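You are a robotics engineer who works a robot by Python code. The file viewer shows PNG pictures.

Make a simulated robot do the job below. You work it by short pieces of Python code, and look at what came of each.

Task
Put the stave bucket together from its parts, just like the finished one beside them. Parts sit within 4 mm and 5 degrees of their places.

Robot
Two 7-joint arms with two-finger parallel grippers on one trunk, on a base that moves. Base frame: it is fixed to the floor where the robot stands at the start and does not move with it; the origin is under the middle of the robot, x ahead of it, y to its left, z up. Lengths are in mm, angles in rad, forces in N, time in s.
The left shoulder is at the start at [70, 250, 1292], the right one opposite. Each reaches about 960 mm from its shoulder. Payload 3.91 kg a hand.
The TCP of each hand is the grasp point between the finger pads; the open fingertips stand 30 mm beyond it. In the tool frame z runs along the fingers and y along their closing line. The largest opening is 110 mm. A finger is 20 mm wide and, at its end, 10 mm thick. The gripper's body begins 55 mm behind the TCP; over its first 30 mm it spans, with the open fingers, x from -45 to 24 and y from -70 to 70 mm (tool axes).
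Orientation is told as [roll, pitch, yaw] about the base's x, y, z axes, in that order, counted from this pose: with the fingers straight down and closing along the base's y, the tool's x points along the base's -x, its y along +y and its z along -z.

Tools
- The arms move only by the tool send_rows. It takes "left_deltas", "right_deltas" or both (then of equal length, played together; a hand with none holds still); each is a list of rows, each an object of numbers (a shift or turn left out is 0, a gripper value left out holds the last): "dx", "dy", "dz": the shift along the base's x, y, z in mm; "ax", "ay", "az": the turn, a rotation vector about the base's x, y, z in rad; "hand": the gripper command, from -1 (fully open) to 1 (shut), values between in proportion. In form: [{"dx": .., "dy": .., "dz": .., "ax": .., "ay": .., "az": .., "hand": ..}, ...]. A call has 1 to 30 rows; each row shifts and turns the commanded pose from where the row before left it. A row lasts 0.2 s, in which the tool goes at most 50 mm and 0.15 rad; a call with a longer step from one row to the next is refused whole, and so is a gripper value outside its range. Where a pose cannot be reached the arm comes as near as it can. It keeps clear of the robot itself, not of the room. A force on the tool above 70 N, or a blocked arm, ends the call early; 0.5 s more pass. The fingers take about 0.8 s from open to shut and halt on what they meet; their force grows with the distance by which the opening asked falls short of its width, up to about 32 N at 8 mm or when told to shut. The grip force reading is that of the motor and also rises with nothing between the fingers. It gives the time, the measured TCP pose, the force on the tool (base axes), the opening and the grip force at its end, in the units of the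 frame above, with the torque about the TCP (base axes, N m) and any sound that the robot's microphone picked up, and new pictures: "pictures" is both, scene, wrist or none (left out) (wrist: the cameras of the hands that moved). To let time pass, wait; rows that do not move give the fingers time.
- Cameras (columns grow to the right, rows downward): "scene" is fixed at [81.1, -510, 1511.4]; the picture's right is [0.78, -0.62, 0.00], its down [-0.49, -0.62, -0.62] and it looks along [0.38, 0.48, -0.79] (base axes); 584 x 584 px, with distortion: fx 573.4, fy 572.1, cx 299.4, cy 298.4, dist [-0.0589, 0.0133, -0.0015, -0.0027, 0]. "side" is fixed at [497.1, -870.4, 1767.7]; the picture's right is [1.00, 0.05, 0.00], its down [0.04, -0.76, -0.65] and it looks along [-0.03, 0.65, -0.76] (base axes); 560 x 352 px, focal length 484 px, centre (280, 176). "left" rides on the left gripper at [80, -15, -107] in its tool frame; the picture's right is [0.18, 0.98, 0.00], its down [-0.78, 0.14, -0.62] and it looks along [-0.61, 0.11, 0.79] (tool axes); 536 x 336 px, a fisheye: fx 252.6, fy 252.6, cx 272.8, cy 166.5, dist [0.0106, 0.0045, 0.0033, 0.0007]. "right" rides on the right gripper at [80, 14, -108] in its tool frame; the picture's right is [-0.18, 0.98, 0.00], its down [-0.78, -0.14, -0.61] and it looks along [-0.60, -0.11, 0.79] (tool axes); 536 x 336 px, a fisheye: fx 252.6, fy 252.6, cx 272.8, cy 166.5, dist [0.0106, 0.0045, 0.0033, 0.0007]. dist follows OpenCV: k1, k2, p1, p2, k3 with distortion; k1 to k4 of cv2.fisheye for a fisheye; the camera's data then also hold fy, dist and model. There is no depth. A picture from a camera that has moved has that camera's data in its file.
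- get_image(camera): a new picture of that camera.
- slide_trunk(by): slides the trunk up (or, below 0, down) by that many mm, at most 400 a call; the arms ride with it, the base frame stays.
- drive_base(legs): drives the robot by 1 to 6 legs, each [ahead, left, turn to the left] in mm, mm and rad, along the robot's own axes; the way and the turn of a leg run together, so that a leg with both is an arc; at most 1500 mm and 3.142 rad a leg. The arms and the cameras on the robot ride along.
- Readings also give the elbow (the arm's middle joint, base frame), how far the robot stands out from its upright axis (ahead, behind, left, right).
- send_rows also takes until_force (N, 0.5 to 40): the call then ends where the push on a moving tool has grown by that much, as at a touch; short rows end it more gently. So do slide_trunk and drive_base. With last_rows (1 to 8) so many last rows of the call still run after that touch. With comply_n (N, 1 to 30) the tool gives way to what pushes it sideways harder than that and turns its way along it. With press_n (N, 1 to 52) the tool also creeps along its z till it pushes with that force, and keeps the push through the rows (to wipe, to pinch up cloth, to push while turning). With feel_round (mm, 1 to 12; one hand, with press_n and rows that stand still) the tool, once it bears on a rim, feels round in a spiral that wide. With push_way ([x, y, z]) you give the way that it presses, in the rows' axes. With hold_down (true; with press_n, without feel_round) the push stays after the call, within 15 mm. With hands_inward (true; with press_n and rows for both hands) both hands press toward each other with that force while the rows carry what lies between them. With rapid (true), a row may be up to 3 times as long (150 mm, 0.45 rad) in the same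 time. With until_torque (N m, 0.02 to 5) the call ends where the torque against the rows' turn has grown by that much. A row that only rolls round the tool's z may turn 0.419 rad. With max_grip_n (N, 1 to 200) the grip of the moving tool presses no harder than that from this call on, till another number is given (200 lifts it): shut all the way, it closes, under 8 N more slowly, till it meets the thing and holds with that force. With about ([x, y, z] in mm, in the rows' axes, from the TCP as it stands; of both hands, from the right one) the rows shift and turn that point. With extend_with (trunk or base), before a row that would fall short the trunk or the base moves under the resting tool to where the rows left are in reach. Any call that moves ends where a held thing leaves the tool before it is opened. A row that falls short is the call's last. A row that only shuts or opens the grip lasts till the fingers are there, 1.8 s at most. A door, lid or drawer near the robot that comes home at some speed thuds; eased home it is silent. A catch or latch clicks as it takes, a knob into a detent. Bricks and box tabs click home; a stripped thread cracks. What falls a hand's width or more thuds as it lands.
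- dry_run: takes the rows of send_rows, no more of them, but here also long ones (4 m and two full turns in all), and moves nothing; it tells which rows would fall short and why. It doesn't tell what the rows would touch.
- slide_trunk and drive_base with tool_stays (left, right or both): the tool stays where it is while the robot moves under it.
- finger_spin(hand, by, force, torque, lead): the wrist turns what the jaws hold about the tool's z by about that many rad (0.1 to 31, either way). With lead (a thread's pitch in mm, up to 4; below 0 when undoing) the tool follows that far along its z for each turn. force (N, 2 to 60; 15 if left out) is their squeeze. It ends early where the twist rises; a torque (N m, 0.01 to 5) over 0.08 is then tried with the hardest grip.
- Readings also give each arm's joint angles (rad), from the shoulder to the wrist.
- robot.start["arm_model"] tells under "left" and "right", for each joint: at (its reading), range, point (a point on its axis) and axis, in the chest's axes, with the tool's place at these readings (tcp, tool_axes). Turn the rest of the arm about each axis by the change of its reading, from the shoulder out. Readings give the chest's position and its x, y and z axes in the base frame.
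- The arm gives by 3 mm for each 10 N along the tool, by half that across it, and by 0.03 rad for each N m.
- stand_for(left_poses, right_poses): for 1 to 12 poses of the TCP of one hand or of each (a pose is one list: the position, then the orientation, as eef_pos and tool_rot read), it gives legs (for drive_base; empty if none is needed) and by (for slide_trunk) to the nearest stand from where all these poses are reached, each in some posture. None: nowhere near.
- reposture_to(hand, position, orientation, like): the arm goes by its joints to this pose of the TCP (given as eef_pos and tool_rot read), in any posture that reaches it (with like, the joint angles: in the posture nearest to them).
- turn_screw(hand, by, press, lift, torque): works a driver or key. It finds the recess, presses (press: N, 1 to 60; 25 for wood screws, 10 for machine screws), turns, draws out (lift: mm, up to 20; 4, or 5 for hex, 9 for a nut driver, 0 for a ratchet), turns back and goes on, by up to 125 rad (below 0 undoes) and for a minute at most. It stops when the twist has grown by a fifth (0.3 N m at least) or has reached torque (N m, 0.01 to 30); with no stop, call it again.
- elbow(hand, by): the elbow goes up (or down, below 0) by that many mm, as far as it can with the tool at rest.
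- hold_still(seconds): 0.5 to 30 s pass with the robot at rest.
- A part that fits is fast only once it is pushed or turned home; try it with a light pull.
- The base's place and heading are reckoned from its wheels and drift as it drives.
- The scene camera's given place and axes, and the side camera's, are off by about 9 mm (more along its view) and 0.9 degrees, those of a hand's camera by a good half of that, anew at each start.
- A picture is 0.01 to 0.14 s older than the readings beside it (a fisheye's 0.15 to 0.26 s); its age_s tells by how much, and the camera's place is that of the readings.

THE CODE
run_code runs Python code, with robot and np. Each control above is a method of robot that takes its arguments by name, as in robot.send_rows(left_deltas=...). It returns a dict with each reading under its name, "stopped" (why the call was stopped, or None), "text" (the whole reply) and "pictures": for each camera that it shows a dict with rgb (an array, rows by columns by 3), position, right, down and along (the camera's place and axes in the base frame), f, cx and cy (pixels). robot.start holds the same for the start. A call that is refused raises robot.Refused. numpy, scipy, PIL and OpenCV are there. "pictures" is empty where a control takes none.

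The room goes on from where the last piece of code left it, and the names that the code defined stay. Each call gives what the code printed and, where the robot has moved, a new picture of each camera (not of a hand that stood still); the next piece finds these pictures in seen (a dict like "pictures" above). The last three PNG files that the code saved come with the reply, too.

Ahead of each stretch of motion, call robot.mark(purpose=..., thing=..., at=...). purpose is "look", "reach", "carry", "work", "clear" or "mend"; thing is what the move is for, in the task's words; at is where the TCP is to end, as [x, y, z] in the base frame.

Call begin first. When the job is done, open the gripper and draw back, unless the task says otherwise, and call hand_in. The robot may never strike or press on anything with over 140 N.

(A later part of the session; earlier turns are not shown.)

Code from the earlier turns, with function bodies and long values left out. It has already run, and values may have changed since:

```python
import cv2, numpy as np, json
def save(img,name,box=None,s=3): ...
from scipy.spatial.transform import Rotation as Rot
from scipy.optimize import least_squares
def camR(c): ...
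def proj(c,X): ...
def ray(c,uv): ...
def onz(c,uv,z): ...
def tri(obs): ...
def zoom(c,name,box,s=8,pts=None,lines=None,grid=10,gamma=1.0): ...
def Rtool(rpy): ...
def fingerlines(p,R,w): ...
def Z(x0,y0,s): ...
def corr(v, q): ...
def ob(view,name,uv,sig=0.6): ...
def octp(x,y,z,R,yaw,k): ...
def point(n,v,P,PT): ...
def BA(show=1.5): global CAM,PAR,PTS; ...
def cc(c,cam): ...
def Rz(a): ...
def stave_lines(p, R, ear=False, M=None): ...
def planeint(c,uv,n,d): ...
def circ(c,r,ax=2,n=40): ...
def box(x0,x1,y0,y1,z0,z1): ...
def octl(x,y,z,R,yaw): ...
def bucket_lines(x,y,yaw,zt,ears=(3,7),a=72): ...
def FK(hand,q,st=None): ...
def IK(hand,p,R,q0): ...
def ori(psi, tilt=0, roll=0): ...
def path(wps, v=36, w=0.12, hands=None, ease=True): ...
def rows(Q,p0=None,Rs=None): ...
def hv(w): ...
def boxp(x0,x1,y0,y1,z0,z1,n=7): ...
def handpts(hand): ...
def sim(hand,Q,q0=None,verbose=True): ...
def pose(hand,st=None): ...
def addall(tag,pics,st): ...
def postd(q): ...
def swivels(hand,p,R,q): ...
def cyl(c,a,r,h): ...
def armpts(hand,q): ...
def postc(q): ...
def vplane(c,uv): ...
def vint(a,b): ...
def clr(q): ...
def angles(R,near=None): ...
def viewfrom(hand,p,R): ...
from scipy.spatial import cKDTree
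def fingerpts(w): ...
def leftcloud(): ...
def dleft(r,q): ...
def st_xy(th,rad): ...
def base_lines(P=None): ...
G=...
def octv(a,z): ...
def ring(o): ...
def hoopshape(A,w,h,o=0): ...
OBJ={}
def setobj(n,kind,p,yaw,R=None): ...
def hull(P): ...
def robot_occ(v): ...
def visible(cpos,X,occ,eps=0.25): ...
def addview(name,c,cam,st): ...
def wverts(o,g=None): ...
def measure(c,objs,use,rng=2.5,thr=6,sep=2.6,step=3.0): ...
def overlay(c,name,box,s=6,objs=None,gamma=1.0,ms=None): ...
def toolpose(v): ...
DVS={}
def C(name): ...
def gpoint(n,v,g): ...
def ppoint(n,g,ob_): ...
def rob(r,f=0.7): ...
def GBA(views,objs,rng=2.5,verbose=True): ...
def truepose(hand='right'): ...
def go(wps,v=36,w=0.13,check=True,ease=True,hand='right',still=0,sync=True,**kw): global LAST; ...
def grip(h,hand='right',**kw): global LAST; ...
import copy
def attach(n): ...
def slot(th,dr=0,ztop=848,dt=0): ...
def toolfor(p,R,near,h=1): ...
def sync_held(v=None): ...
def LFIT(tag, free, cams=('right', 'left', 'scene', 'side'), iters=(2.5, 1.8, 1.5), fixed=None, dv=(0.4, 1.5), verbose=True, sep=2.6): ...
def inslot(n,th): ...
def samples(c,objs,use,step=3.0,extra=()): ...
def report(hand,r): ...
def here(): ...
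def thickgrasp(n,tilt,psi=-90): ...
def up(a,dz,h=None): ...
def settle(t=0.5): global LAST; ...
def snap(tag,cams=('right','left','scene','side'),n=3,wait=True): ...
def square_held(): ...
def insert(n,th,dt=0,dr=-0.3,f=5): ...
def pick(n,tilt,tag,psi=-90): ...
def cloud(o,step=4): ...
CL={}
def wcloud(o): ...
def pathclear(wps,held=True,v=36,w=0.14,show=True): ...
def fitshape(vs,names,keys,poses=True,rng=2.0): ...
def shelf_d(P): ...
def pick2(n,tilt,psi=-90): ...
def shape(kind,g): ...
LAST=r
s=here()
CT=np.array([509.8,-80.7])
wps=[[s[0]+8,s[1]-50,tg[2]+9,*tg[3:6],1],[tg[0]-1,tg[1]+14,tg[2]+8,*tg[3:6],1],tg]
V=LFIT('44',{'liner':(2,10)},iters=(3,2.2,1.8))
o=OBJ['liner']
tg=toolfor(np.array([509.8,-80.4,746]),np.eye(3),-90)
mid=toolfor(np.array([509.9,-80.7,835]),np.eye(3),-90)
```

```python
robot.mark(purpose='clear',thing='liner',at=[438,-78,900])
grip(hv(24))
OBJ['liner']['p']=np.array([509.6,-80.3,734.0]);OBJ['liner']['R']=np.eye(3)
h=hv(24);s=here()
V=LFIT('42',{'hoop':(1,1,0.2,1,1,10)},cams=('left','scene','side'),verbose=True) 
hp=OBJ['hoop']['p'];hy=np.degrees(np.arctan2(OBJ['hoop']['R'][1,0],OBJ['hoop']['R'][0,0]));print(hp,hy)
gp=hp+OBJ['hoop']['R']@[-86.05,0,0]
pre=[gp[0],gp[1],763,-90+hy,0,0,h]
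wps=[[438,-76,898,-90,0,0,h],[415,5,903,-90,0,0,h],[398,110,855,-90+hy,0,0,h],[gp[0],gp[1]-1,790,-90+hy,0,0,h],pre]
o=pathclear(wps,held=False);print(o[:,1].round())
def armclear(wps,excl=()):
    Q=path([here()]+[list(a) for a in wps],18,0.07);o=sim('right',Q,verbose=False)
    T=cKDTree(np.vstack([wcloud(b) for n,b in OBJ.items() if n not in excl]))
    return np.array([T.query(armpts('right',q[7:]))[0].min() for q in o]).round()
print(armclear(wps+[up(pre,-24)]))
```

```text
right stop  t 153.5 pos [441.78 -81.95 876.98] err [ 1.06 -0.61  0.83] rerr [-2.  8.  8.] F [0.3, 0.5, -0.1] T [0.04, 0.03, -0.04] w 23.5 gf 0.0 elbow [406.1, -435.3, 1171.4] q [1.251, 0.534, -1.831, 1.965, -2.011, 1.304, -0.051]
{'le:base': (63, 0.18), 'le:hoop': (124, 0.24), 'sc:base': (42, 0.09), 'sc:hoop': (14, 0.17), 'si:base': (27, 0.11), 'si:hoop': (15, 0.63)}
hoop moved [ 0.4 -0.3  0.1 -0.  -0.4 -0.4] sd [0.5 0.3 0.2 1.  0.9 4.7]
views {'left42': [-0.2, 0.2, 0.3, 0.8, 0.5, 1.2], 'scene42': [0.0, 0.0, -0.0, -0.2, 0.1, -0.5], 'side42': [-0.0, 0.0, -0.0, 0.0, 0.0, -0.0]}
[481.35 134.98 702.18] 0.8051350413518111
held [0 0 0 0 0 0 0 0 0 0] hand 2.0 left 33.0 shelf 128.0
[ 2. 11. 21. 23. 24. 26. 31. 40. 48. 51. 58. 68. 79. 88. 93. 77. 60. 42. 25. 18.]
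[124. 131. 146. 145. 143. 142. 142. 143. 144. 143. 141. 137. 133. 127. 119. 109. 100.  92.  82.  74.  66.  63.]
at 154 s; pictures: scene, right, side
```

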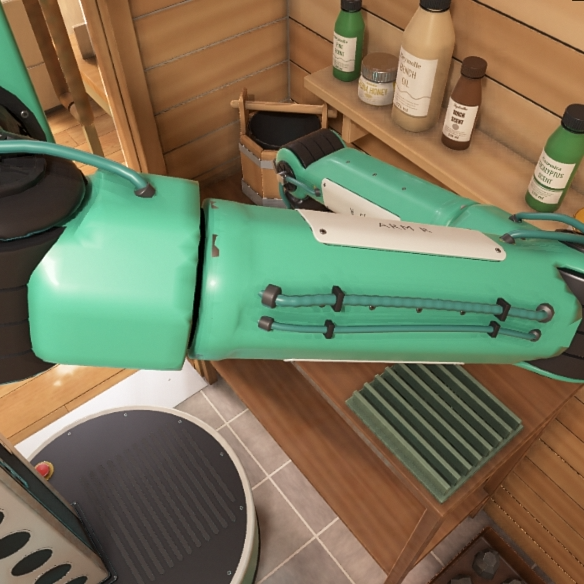

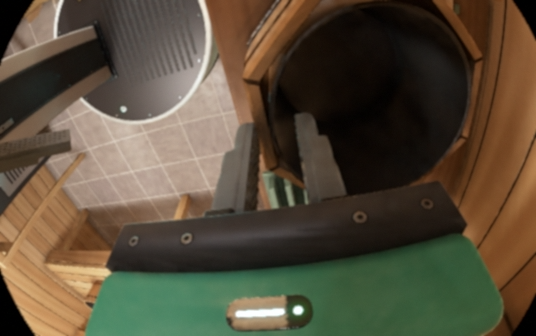

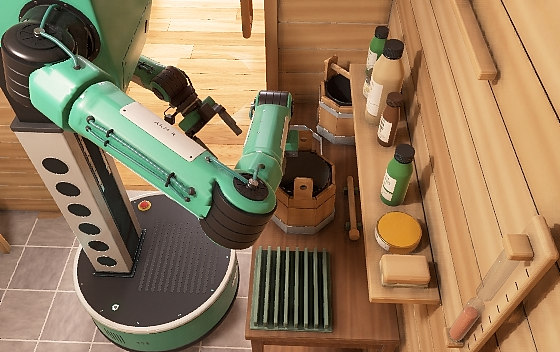

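```python
V=snap('45',wait=False)
V=LFIT('45',{'liner':(2,2,3,10,10,0.1)},iters=(3,2.2,1.8));print(OBJ['liner']['p'],OBJ['liner']['R'][:,2]*1000)
overlay(V['right'],'/tmp/a.png',(200,0,536,230),3,gamma=0.7)
wps=[[439,-76,898,-90,0,0,h],[422,10,903,-90,0,0,h],[404,120,850,-90+hy,0,0,h],[gp[0]+0.5,gp[1],790,-90+hy,0,0,h],pre]
o=pathclear(wps,held=False)
robot.mark(purpose='reach',thing='upper hoop',at=[395,134,739])
go(wps)
V=snap('46')
V=LFIT('46',{'hoop':(1.5,1.5,0.3,1,1,10)})
print(OBJ['hoop']['p'],np.degrees(np.arctan2(OBJ['hoop']['R'][1,0],OBJ['hoop']['R'][0,0])))
overlay(V['right'],'/tmp/b.png',(180,0,536,230),3,gamma=0.7)
overlay(V['left'],'/tmp/c.png',(190,20,520,230),3,gamma=0.7)
```

```text
{'ri:liner': (126, 0.47), 'le:base': (62, 0.12), 'le:liner': (27, 0.21), 'si:base': (22, 0.09), 'si:liner': (9, 0.24)}
liner moved [  0.    0.6   1.9   6.1 -11.1   0. ] sd [0.5 0.6 0.3 5.1 4.3 0.1]
views {'right45': [0.2, -0.3, 0.5, -0.2, 1.0, 0.5], 'left45': [-0.2, 0.2, 0.2, 1.0, 0.7, 0.7], 'scene45': [0.0, 0.0, 0.0, 0.0, 0.0, 0.0], 'side45': [-0.0, -0.0, -0.0, 0.1, 0.2, 0.1]}
[509.61 -79.73 735.9 ] [-11.06  -6.07 999.92]
held [0 0 0 0 0 0 0 0 0 0 0] hand 2.0 left 34.0 shelf 128.0
n 11 err 0.0000 shelf hand 128 wrist 147 post 209 elbow [ 410. -214. 1079.] q [ 1.04 -0.04 -1.9   1.45 -2.09  1.25  0.08] j7 -0.05 0.13
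right stop  t 156.2 pos [393.19 133.84 761.27] err [-2.12  0.07 -1.73] rerr [-5. -3. -5.] F [0.0, -0.2, -0.4] T [0.01, 0.01, -0.02] w 23.5 gf 0.1 elbow [410.1, -214.0, 1076.3] q [1.03, -0.042, -1.899, 1.445, -2.101, 1.253, 0.087]
{'ri:hoop': (136, 0.2), 'le:base': (63, 0.16), 'le:hoop': (104, 0.33), 'sc:base': (41, 0.09), 'si:base': (27, 0.16), 'si:hoop': (20, 0.32)}
hoop moved [-0.2 -0.3 -0.   0.1  0.3  0.4] sd [0.4 0.3 0.2 1.  0.9 3.2]
views {'right46': [0.1, 0.0, -0.6, -0.1, -1.8, -0.9], 'left46': [-0.2, 0.1, 0.3, 0.9, 0.5, 1.5], 'scene46': [0.0, 0.0, -0.0, 0.0, 0.0, -0.0], 'side46': [-0.0, 0.0, -0.0, -0.1, 0.1, -0.0]}
[481.2  134.71 702.16] 0.8284559997228929
at 157 s; pictures: scene, right, side, a.png, b.png, c.png
```

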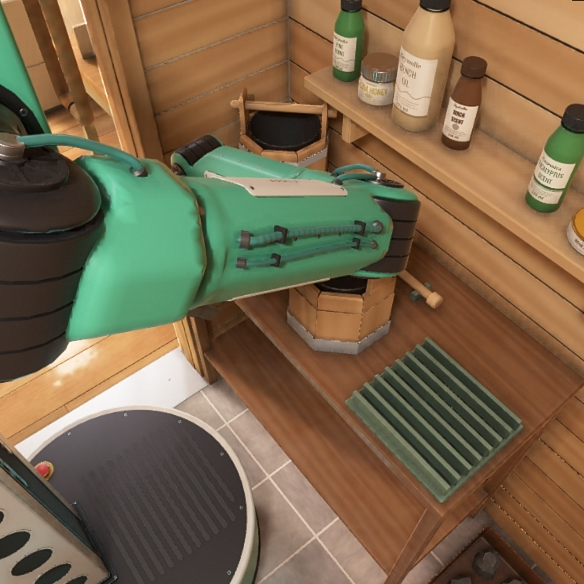

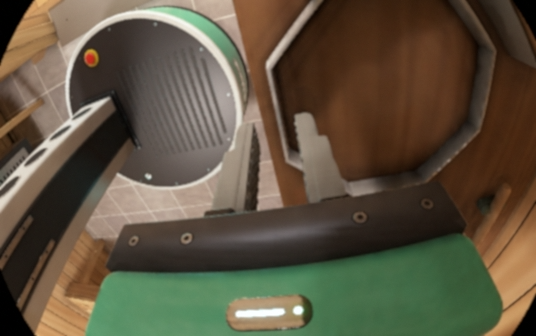

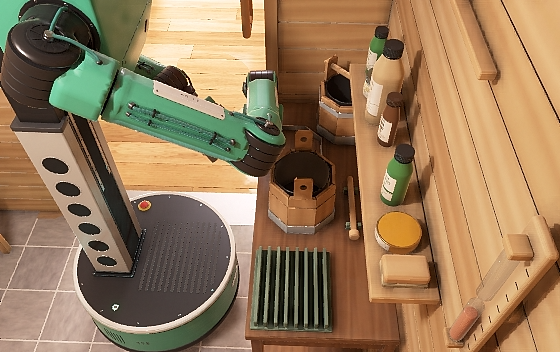

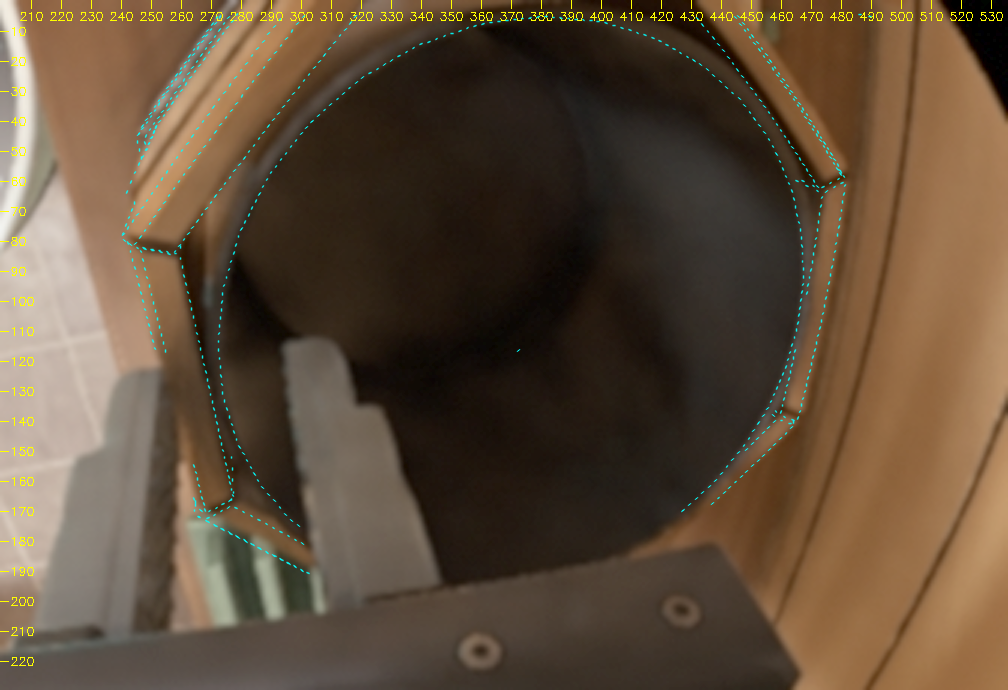

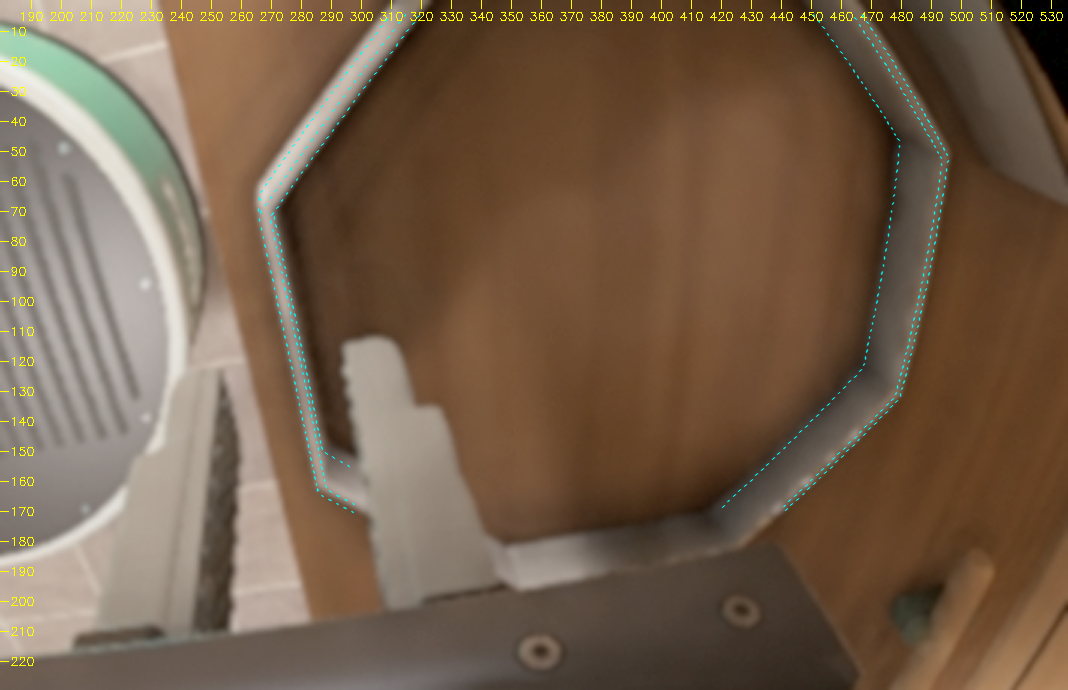

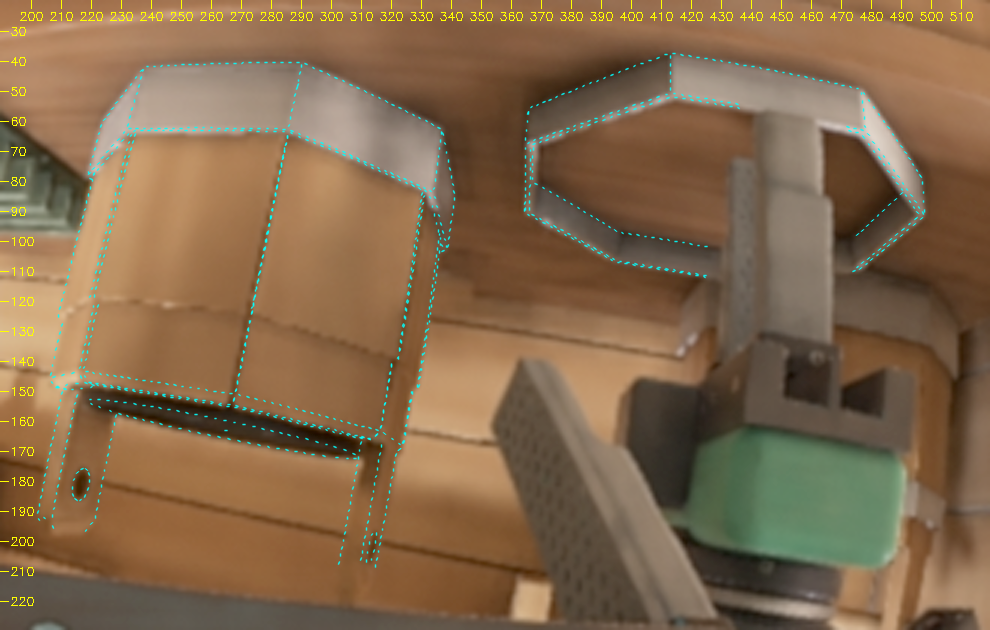

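```python
gp=OBJ['hoop']['p']+OBJ['hoop']['R']@[-86.05,0,0]
go([[gp[0]-0.5,gp[1],739.2,-90+0.7,0.1,0,hv(20)]],v=12,until_force=6)
```

```text
n 3 err 0.0000 shelf hand 203 wrist 186 post 208 elbow [ 402. -210. 1068.] q [ 1.   -0.05 -1.91  1.39 -2.11  1.21  0.06] j7 0.06 0.09
right stop  t 158.3 pos [396.56 133.98 738.36] err [ 1.9   0.51 -0.84] rerr [4. 1. 5.] F [-0.3, 0.1, -0.1] T [0.03, -0.01, 0.05] w 20.5 gf 0.1 elbow [403.1, -212.3, 1069.2] q [1.0, -0.049, -1.913, 1.389, -2.114, 1.208, 0.052]
at 158 s; pictures: scene, right, side
```

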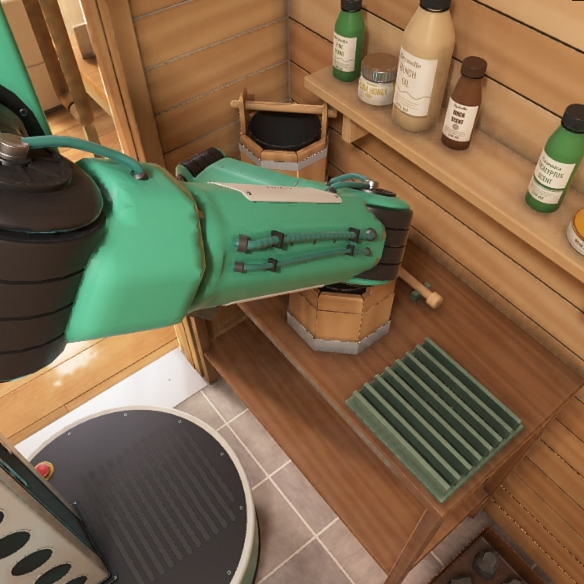

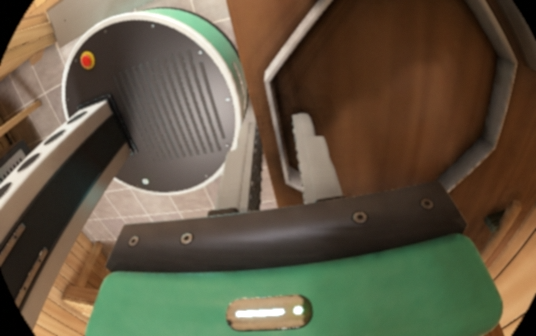

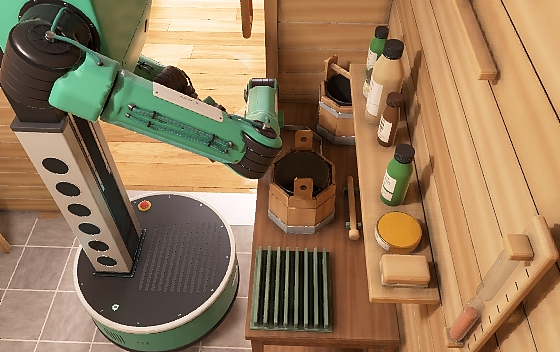

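```python
grip(1)
OBJ['hoop']['p']=OBJ['hoop']['p']+[1.2,0,0]
attach('hoop');s=here()
wps=[up(s,35),[s[0]+8,s[1]-1,s[2]+150,-89.5,0,0,1],[s[0]+15,s[1]-14,s[2]+232,-89.6,0,0,1]]
o=pathclear(wps)
robot.mark(purpose='carry',thing='upper hoop',at=[423,-81,876])
go(wps,v=32)
sync_held();V=snap('47');sync_held()
V=LFIT('47',{'hoop':(4,40)},iters=(5,3.5,2.5,1.8))
o=OBJ['hoop'];print(o['p'],o['R'][:,2]*1000,LAST['right_force'],LAST['right_wrist_torque'])
overlay(V['right'],'/tmp/a.png',(200,0,536,230),3,gamma=0.7)
overlay(V['side'],'/tmp/b.png',(230,30,400,250),5,gamma=0.7)
```

```text
right stop  t 158.8 pos [395.44 133.25 739.87] err [ 0.78 -0.22  0.67] rerr [2. 1. 3.] F [-0.2, -1.1, 1.8] T [-0.03, -0.02, -0.05] w 2.5 gf 32.2 elbow [403.1, -212.3, 1069.2] q [1.0, -0.049, -1.913, 1.389, -2.114, 1.208, 0.052]
held [39 39 43 43 44 43 37 35] hand 97.0 left 34.0 shelf 158.0
n 9 err 0.0000 shelf hand 158 wrist 179 post 210 elbow [ 456. -248. 1184.] q [ 1.31  0.05 -1.66  1.78 -1.85  1.53  0.17] j7 0.05 0.17
right stop  t 161.1 pos [409.1  118.92 970.96] err [-1.34 -0.32 -0.91] rerr [-3.  5.  0.] F [0.1, -0.7, -1.7] T [0.02, 0.2, -0.02] w 2.5 gf 31.7 elbow [456.0, -249.8, 1183.7] q [1.309, 0.047, -1.663, 1.778, -1.843, 1.527, 0.173]
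{'ri:base': (22, 0.43), 'ri:hoop': (125, 0.43), 'le:base': (64, 0.19), 'le:hoop': (2, 0.69), 'sc:base': (42, 0.09), 'si:base': (27, 0.18), 'si:hoop': (27, 0.26)}
hoop moved [ -2.3   1.5  -6.6 -10.9  32.5   6. ] sd [0.4 0.4 0.8 7.2 9.3 5.8]
views {'right47': [0.0, 0.4, 0.3, 2.5, 0.6, -0.7], 'left47': [-0.2, 0.2, 0.2, 1.3, 0.8, 0.1], 'scene47': [0.0, 0.0, -0.0, 0.0, 0.0, -0.2], 'side47': [-0.0, -0.0, -0.1, -0.3, 0.0, -0.1]}
[495.36 120.96 926.54] [ 31.11  17.9  999.36] [0.3, 0.0, -2.4] [0.01, 0.18, -0.01]
at 162 s; pictures: scene, right, side, a.png, b.png
```

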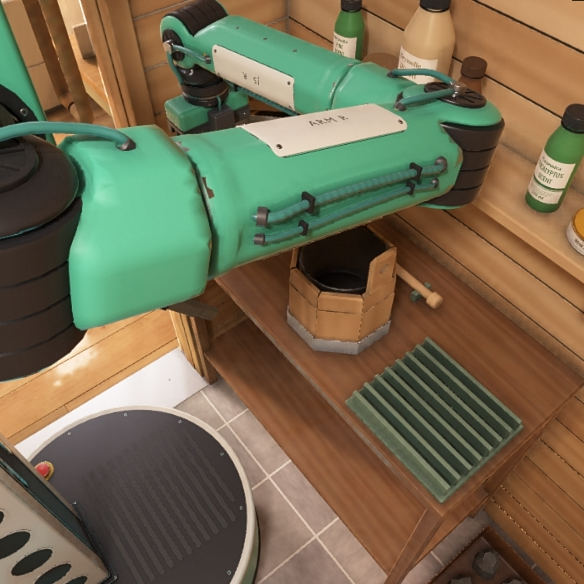

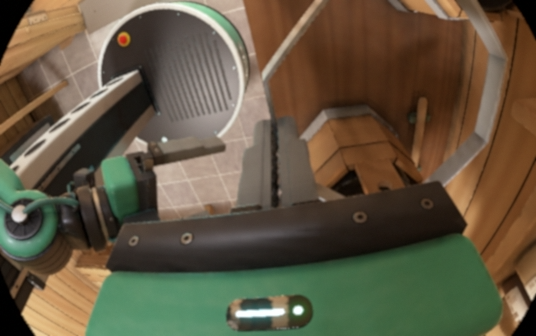

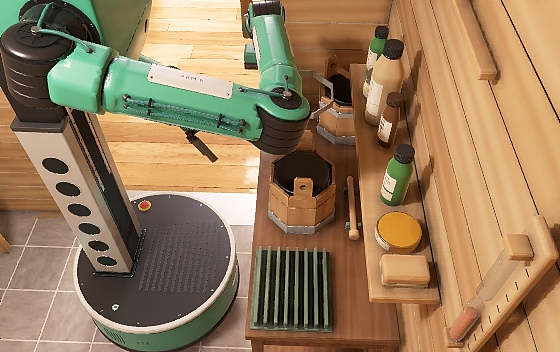

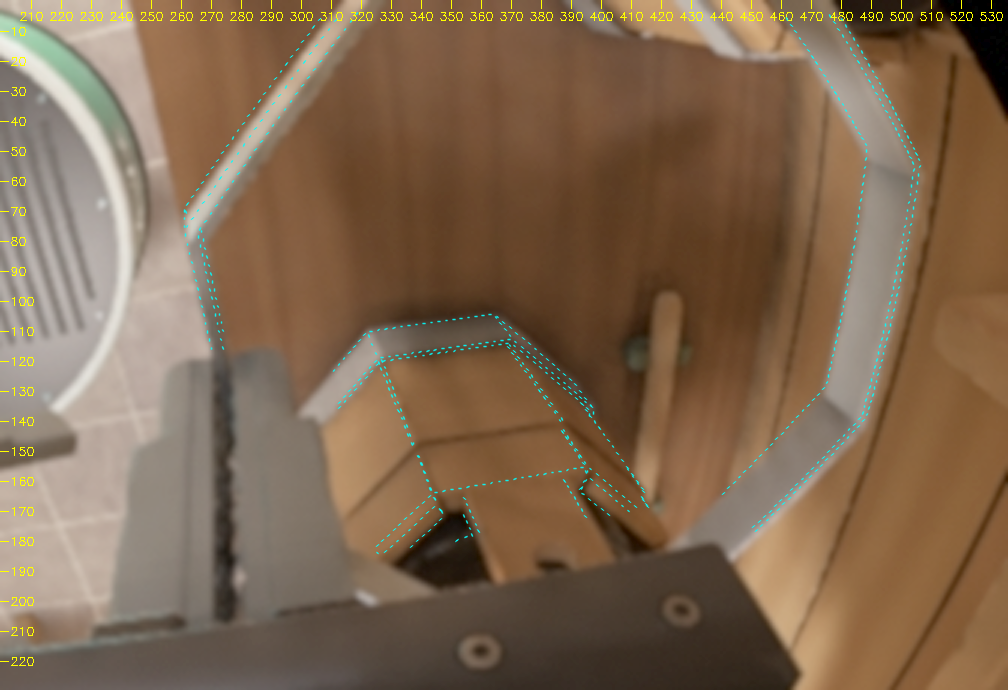

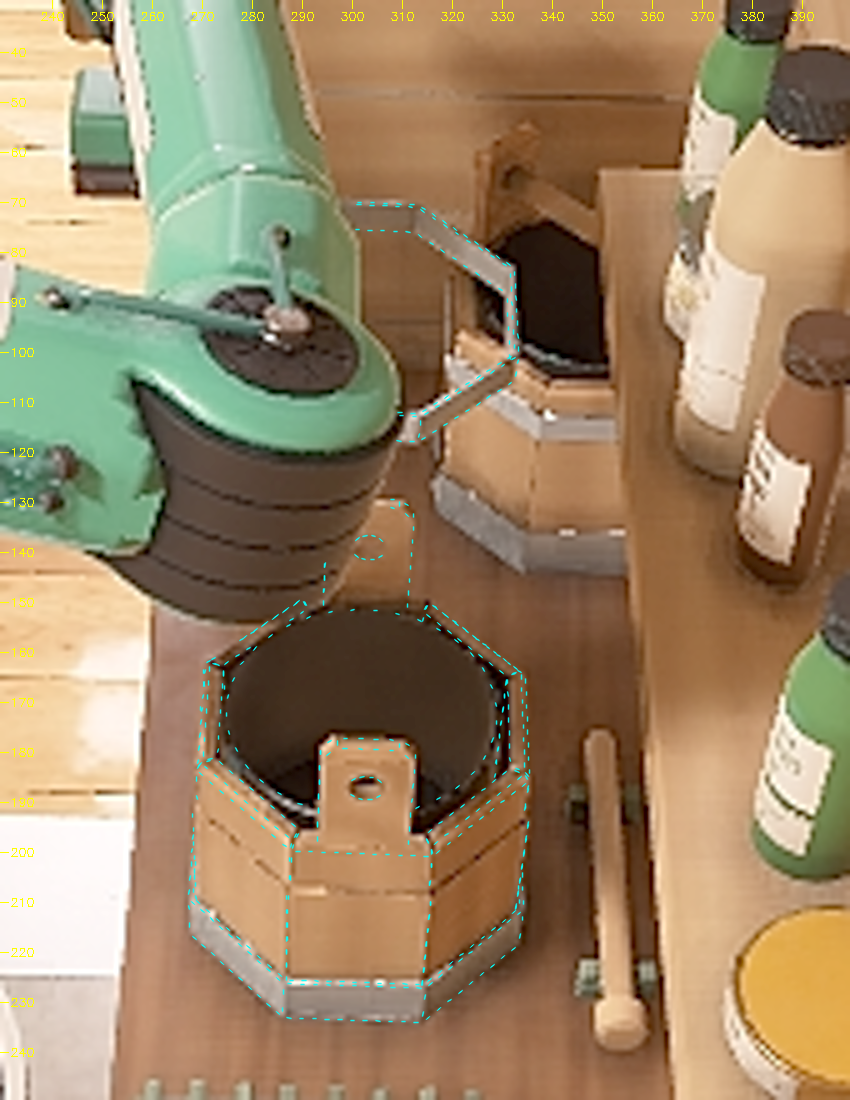

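```python
c=C('right47');z=Z(200,0,3)
zoom(c,'/tmp/a.png',(235,0,335,130),8,gamma=0.8)
zoom(c,'/tmp/b.png',(410,0,530,200),5,gamma=0.8)
zoom(C('side47'),'/tmp/c.png',(290,60,350,130),14,gamma=0.8)
```

```text
at 162 s; pictures: a.png, b.png, c.png
```

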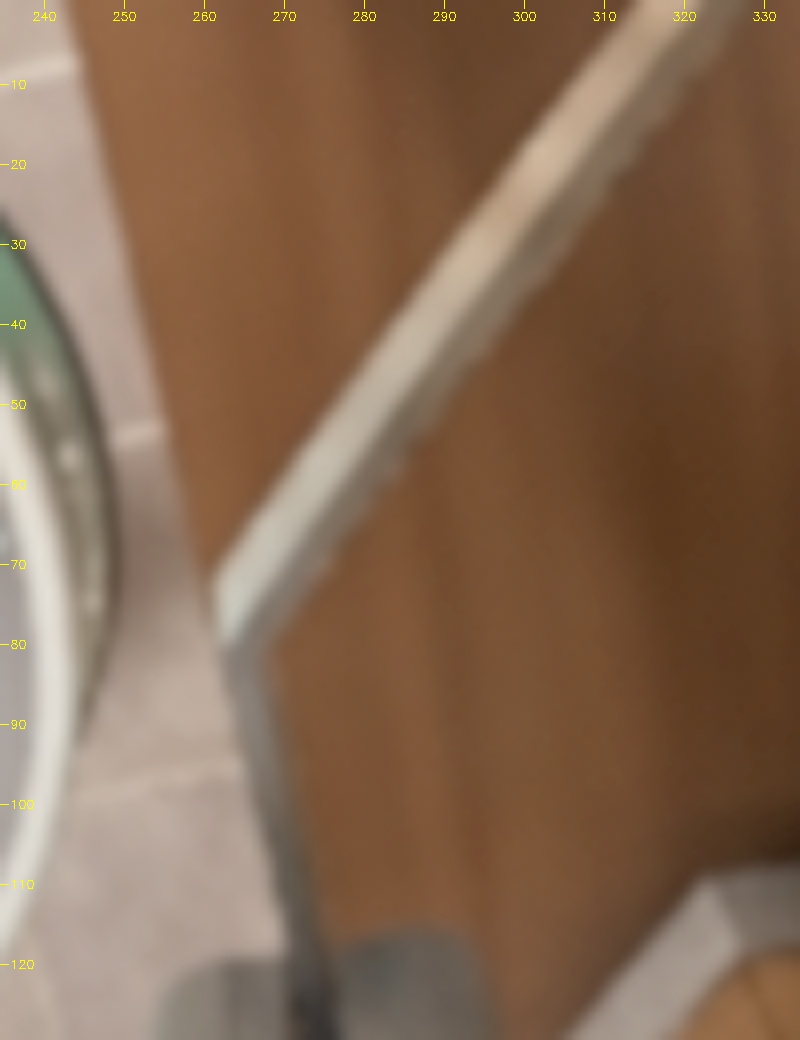

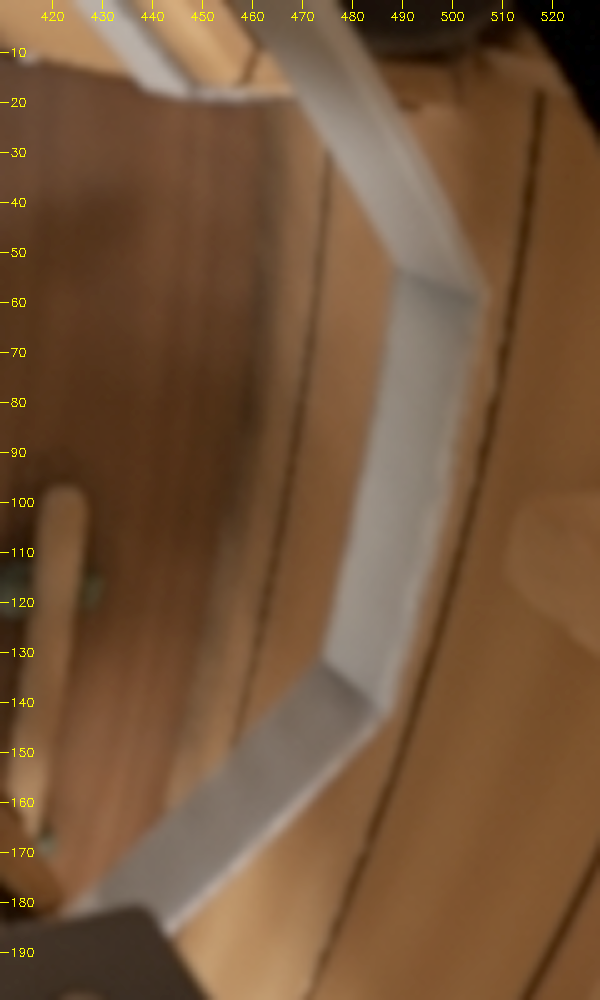

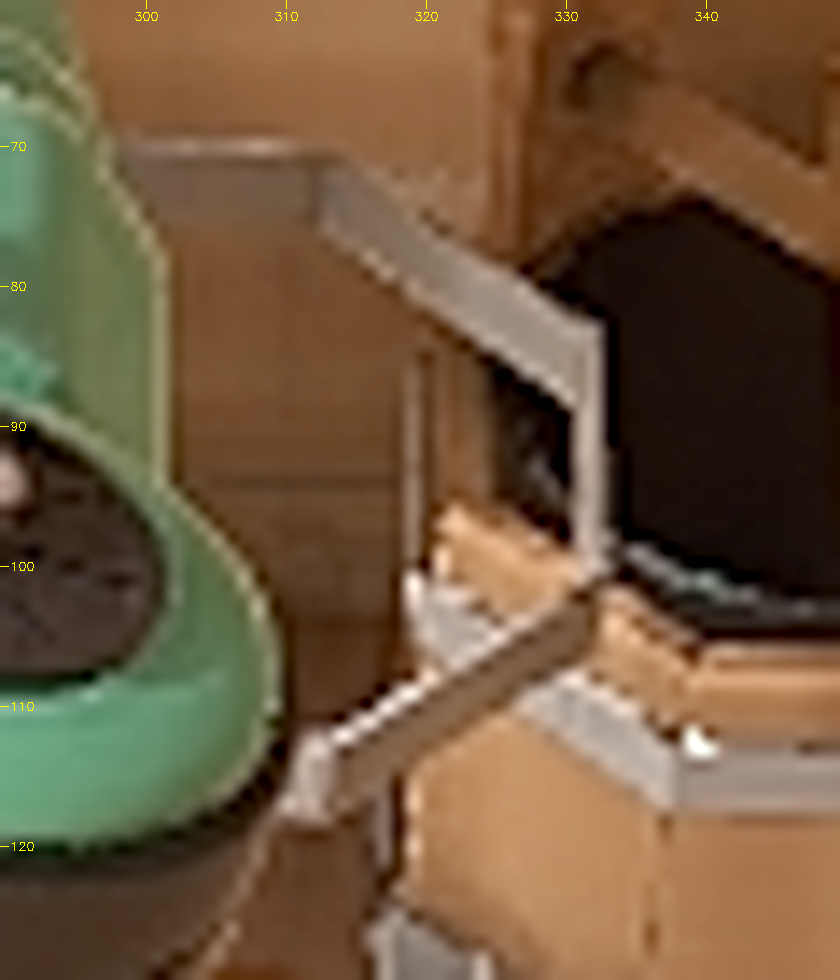

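```python
def hv_(ang,inner,top):
    A=G['uA']-(G['uw'] if inner else 0);r=A/np.cos(np.pi/8);return np.array([r*np.cos(np.radians(ang)),r*np.sin(np.radians(ang)),G['uh'] if top else 0])
obs=[('right47',157.5,0,1,(262,80.5)),('right47',157.5,0,0,(261.2,72.5)),('right47',157.5,1,1,(268,80)),('right47',22.5,1,0,(488.5,52.5)),('right47',22.5,1,1,(504.5,58.5)),('right47',22.5,0,1,(507,58)),
('right47',-22.5,1,0,(474.3,131)),('right47',-22.5,1,1,(485.5,140.5)),('right47',-22.5,0,1,(487.5,142)),('side47',67.5,1,1,(312.7,71)),('side47',67.5,1,0,(312.3,75.5)),('side47',22.5,0,1,(332.4,82.8)),('side47',-22.5,0,1,(332.7,100.5)),('side47',-67.5,0,1,(312.5,113)),('side47',-67.5,0,0,(312.3,118))]
DVS['right47']=np.zeros(6)
def f(x):
    R=Rot.from_rotvec(x[3:]/1000).as_matrix()
    return np.concatenate([proj(C(v),(R@hv_(a,i,t)+x[:3])[None])[0]-u for v,a,i,t,u in obs])
r=least_squares(f,np.r_[495,121,927,0,30,0]);print(r.x.round(1),r.fun.round(1))
OBJ['hoop']['p']=r.x[:3].copy();OBJ['hoop']['R']=Rot.from_rotvec(r.x[3:]/1000).as_matrix()
V=LFIT('47',{'hoop':(2,20)},iters=(2,1.5,1.5))
o=OBJ['hoop'];print(o['p'],Rot.from_matrix(o['R']).as_rotvec()*1000)
p,R=truepose();print('pinch top in tool',R.T@(o['p']+o['R']@[-86.05,0,17]-p))
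overlay(V['right'],'/tmp/a.png',(200,0,536,230),3,gamma=0.7)
```

```text
[495.3 120.3 929.2 -12.8  59.5  -0.2] [ 0.4 -0.4  0.4 -0.6 -1.2  0.9  0.2 -0.4  0.2  0.2 -0.3 -0.5 -0.5  0.1  0.4  0.8 -0.2 -0.2  0.7 -0.4  0.4  0.1  0.3  0.5  0.6  0.5  1.  -0.2  0.5
 -0.2]
{'ri:base': (22, 0.5), 'ri:hoop': (182, 0.35), 'le:base': (65, 0.19), 'sc:base': (42, 0.09), 'si:base': (27, 0.24), 'si:hoop': (26, 0.29)}
hoop moved [-0.5 -0.5  1.5 -3.7 20.1 -1.8] sd [0.3 0.4 0.6 5.9 6.7 3.9]
views {'right47': [0.1, 0.3, 0.4, 2.4, 0.7, -0.6], 'left47': [-0.2, 0.2, 0.2, 1.3, 0.8, 0.1], 'scene47': [0.0, 0.0, -0.0, 0.0, 0.0, -0.2], 'side47': [-0.0, -0.0, -0.1, -0.4, -0.0, -0.2]}
[494.8  119.71 930.7 ] [-16.49  79.65  -1.95]
pinch top in tool [ 1.24 -0.28 16.22]
at 162 s; pictures: a.png
```

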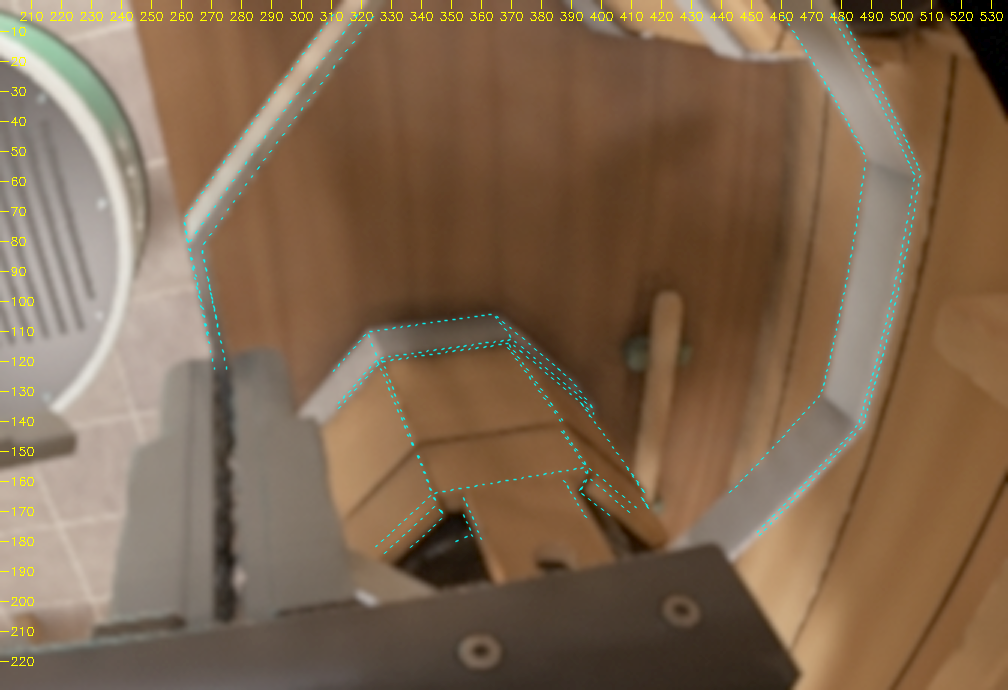

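```python
HOLD=copy.deepcopy(OBJ['hoop'])
OBJ['hoop']['p']=np.array([481.2,134.71,702.16]);OBJ['hoop']['R']=Rz(np.radians(0.83))
c=C('right46')
zoom(c,'/tmp/a.png',(250,0,330,170),6,gamma=0.9)
zoom(c,'/tmp/b.png',(410,0,510,190),5,gamma=0.7)
```

```text
at 162 s; pictures: a.png, b.png
```

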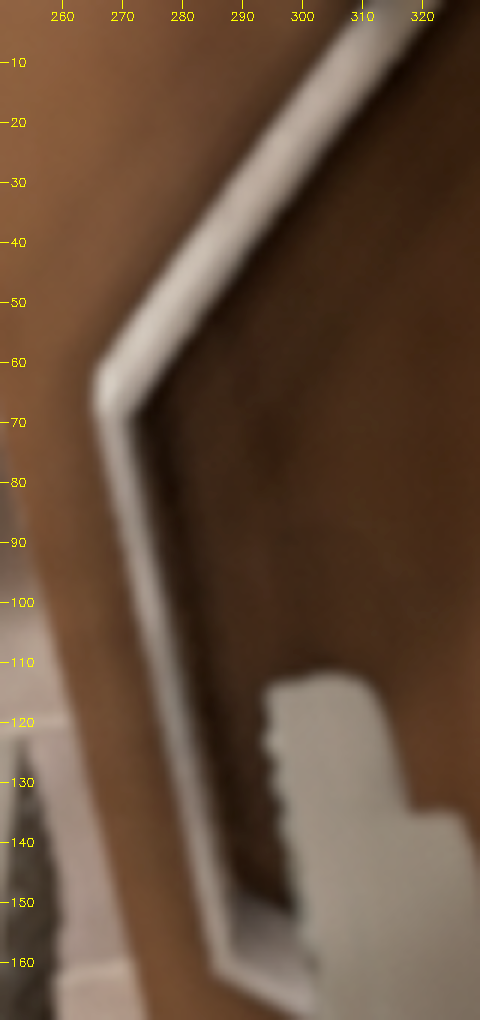

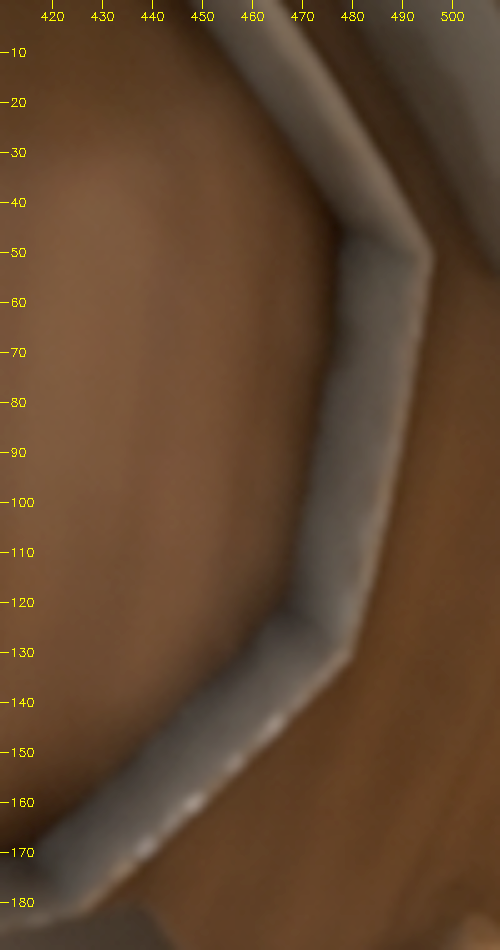

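```python
G['uw']=3.0
T0=copy.deepcopy(OBJ)
for it in range(2): fitshape([('right46',T0),('left46',T0),('side46',T0)],['hoop'],['uA','uw','uh'],rng=1.5)
CL.pop('hoop',None)
OBJ['hoop'].update(HOLD)
V=LFIT('47',{'hoop':(2,20)},iters=(2,1.5,1.5))
o=OBJ['hoop'];print(o['p'],Rot.from_matrix(o['R']).as_rotvec()*1000)
p,R=truepose();print('pinch top in tool',R.T@(o['p']+o['R']@[-G['uA']+G['uw']/2,0,G['uh']]-p))
overlay(V['right'],'/tmp/a.png',(200,0,536,230),3,gamma=0.7)
```

```text
422 {'uA': np.float64(87.3), 'uw': np.float64(3.1), 'uh': np.float64(17.4)} [ 0.14  1.03 -0.17]
420 {'uA': np.float64(87.2), 'uw': np.float64(2.9), 'uh': np.float64(17.7)} [ 0.04  0.87 -0.16]
{'ri:base': (22, 0.47), 'ri:hoop': (211, 0.3), 'le:base': (65, 0.19), 'le:hoop': (1, 0.8), 'sc:base': (42, 0.09), 'si:base': (27, 0.18), 'si:hoop': (18, 0.26)}
hoop moved [  0.2  -0.1  -0.7   0.1 -14.6   3. ] sd [0.3 0.4 0.6 5.9 6.7 3.7]
views {'right47': [0.1, 0.4, 0.3, 2.3, 0.7, -0.6], 'left47': [-0.2, 0.2, 0.2, 1.3, 0.8, 0.2], 'scene47': [0.0, 0.0, -0.0, 0.0, 0.0, -0.2], 'side47': [-0.0, -0.0, -0.1, -0.3, 0.0, -0.1]}
[494.99 119.56 929.99] [-16.52  64.99   0.93]
pinch top in tool [ 0.85 -0.1  17.51]
at 162 s; pictures: a.png
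```

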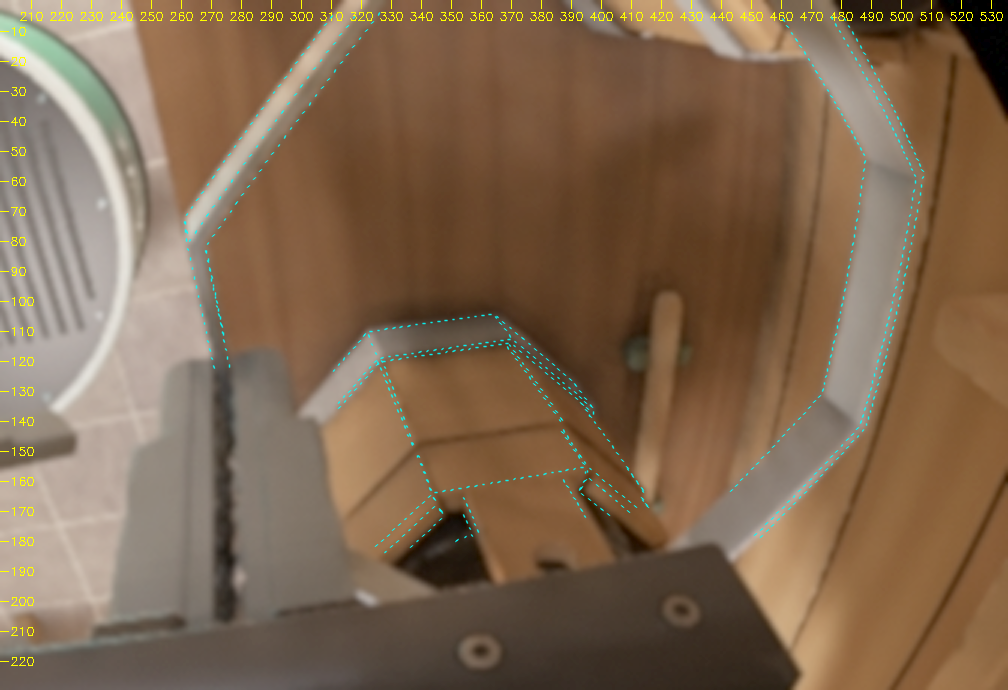

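```python
attach('hoop');RB=Rz(np.radians(0.4))
CH=np.array([509.9,-80.8])
tg=toolfor(np.array([*CH,927]),RB,-90);s=here();print(tg)
wps=[[s[0]+4,s[1]-28,s[2]+5,*(0.5*(s[3:6]+tg[3:6])),1],[tg[0]-3,-10,tg[2]+14,*tg[3:6],1],[tg[0],tg[1]+8,tg[2]+9,*tg[3:6],1],tg]
o=pathclear(wps);assert o[:,0].min()>6
go(wps,v=28)
sync_held();V=snap('48');sync_held()
V=LFIT('48',{'hoop':(1.5,12)},iters=(2.5,1.8,1.5))
o=OBJ['hoop'];print(o['p'],Rot.from_matrix(o['R']).as_rotvec()*1000,LAST['right_force'],LAST['right_wrist_torque'])
overlay(V['right'],'/tmp/a.png',(200,0,536,230),3,gamma=0.7)
overlay(V['side'],'/tmp/b.png',(255,100,375,240),8,gamma=0.7)
overlay(V['left'],'/tmp/c.png',(180,100,360,240),6,gamma=0.7)
```

```text
[423.11 -82.49 962.15 -89.27   0.77  -3.75   1.  ]
held [33 20 27 52 64 33 16] hand 61.0 left 101.0 shelf 151.0
n 9 err 0.0000 shelf hand 151 wrist 188 post 223 elbow [ 405. -452. 1204.] q [ 1.33  0.58 -1.73  2.15 -1.96  1.43  0.03] j7 0.03 0.18
right stop  t 163.8 pos [422.86 -81.6  963.17] err [-0.24  0.89  1.02] rerr [-2.  3.  1.] F [-0.3, -0.6, -2.0] T [0.0, 0.2, 0.03] w 2.5 gf 31.7 elbow [403.3, -451.5, 1202.6] q [1.326, 0.576, -1.719, 2.15, -1.962, 1.442, 0.033]
{'ri:base': (1, 1.04), 'ri:hoop': (183, 0.19), 'le:base': (62, 0.16), 'si:base': (24, 0.13), 'si:hoop': (27, 0.17)}
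hoop moved [ 0.3  0.5 -1.2  8.7 -2.3  2.7] sd [0.3 0.3 0.5 4.3 5.6 3.9]
views {'right48': [0.1, 0.0, 0.2, 0.2, 0.2, 0.0], 'left48': [-0.2, 0.2, 0.3, 1.1, 1.0, -0.0], 'scene48': [0.0, 0.0, 0.0, 0.0, 0.0, 0.0], 'side48': [0.0, -0.0, -0.0, -0.1, -0.0, -0.1]}
[510.01 -79.36 926.69] [ 7.1   0.25 10.56] [0.0, -0.2, -1.4] [0.02, 0.17, 0.01]
at 164 s; pictures: scene, right, side, a.png, b.png, c.png
```

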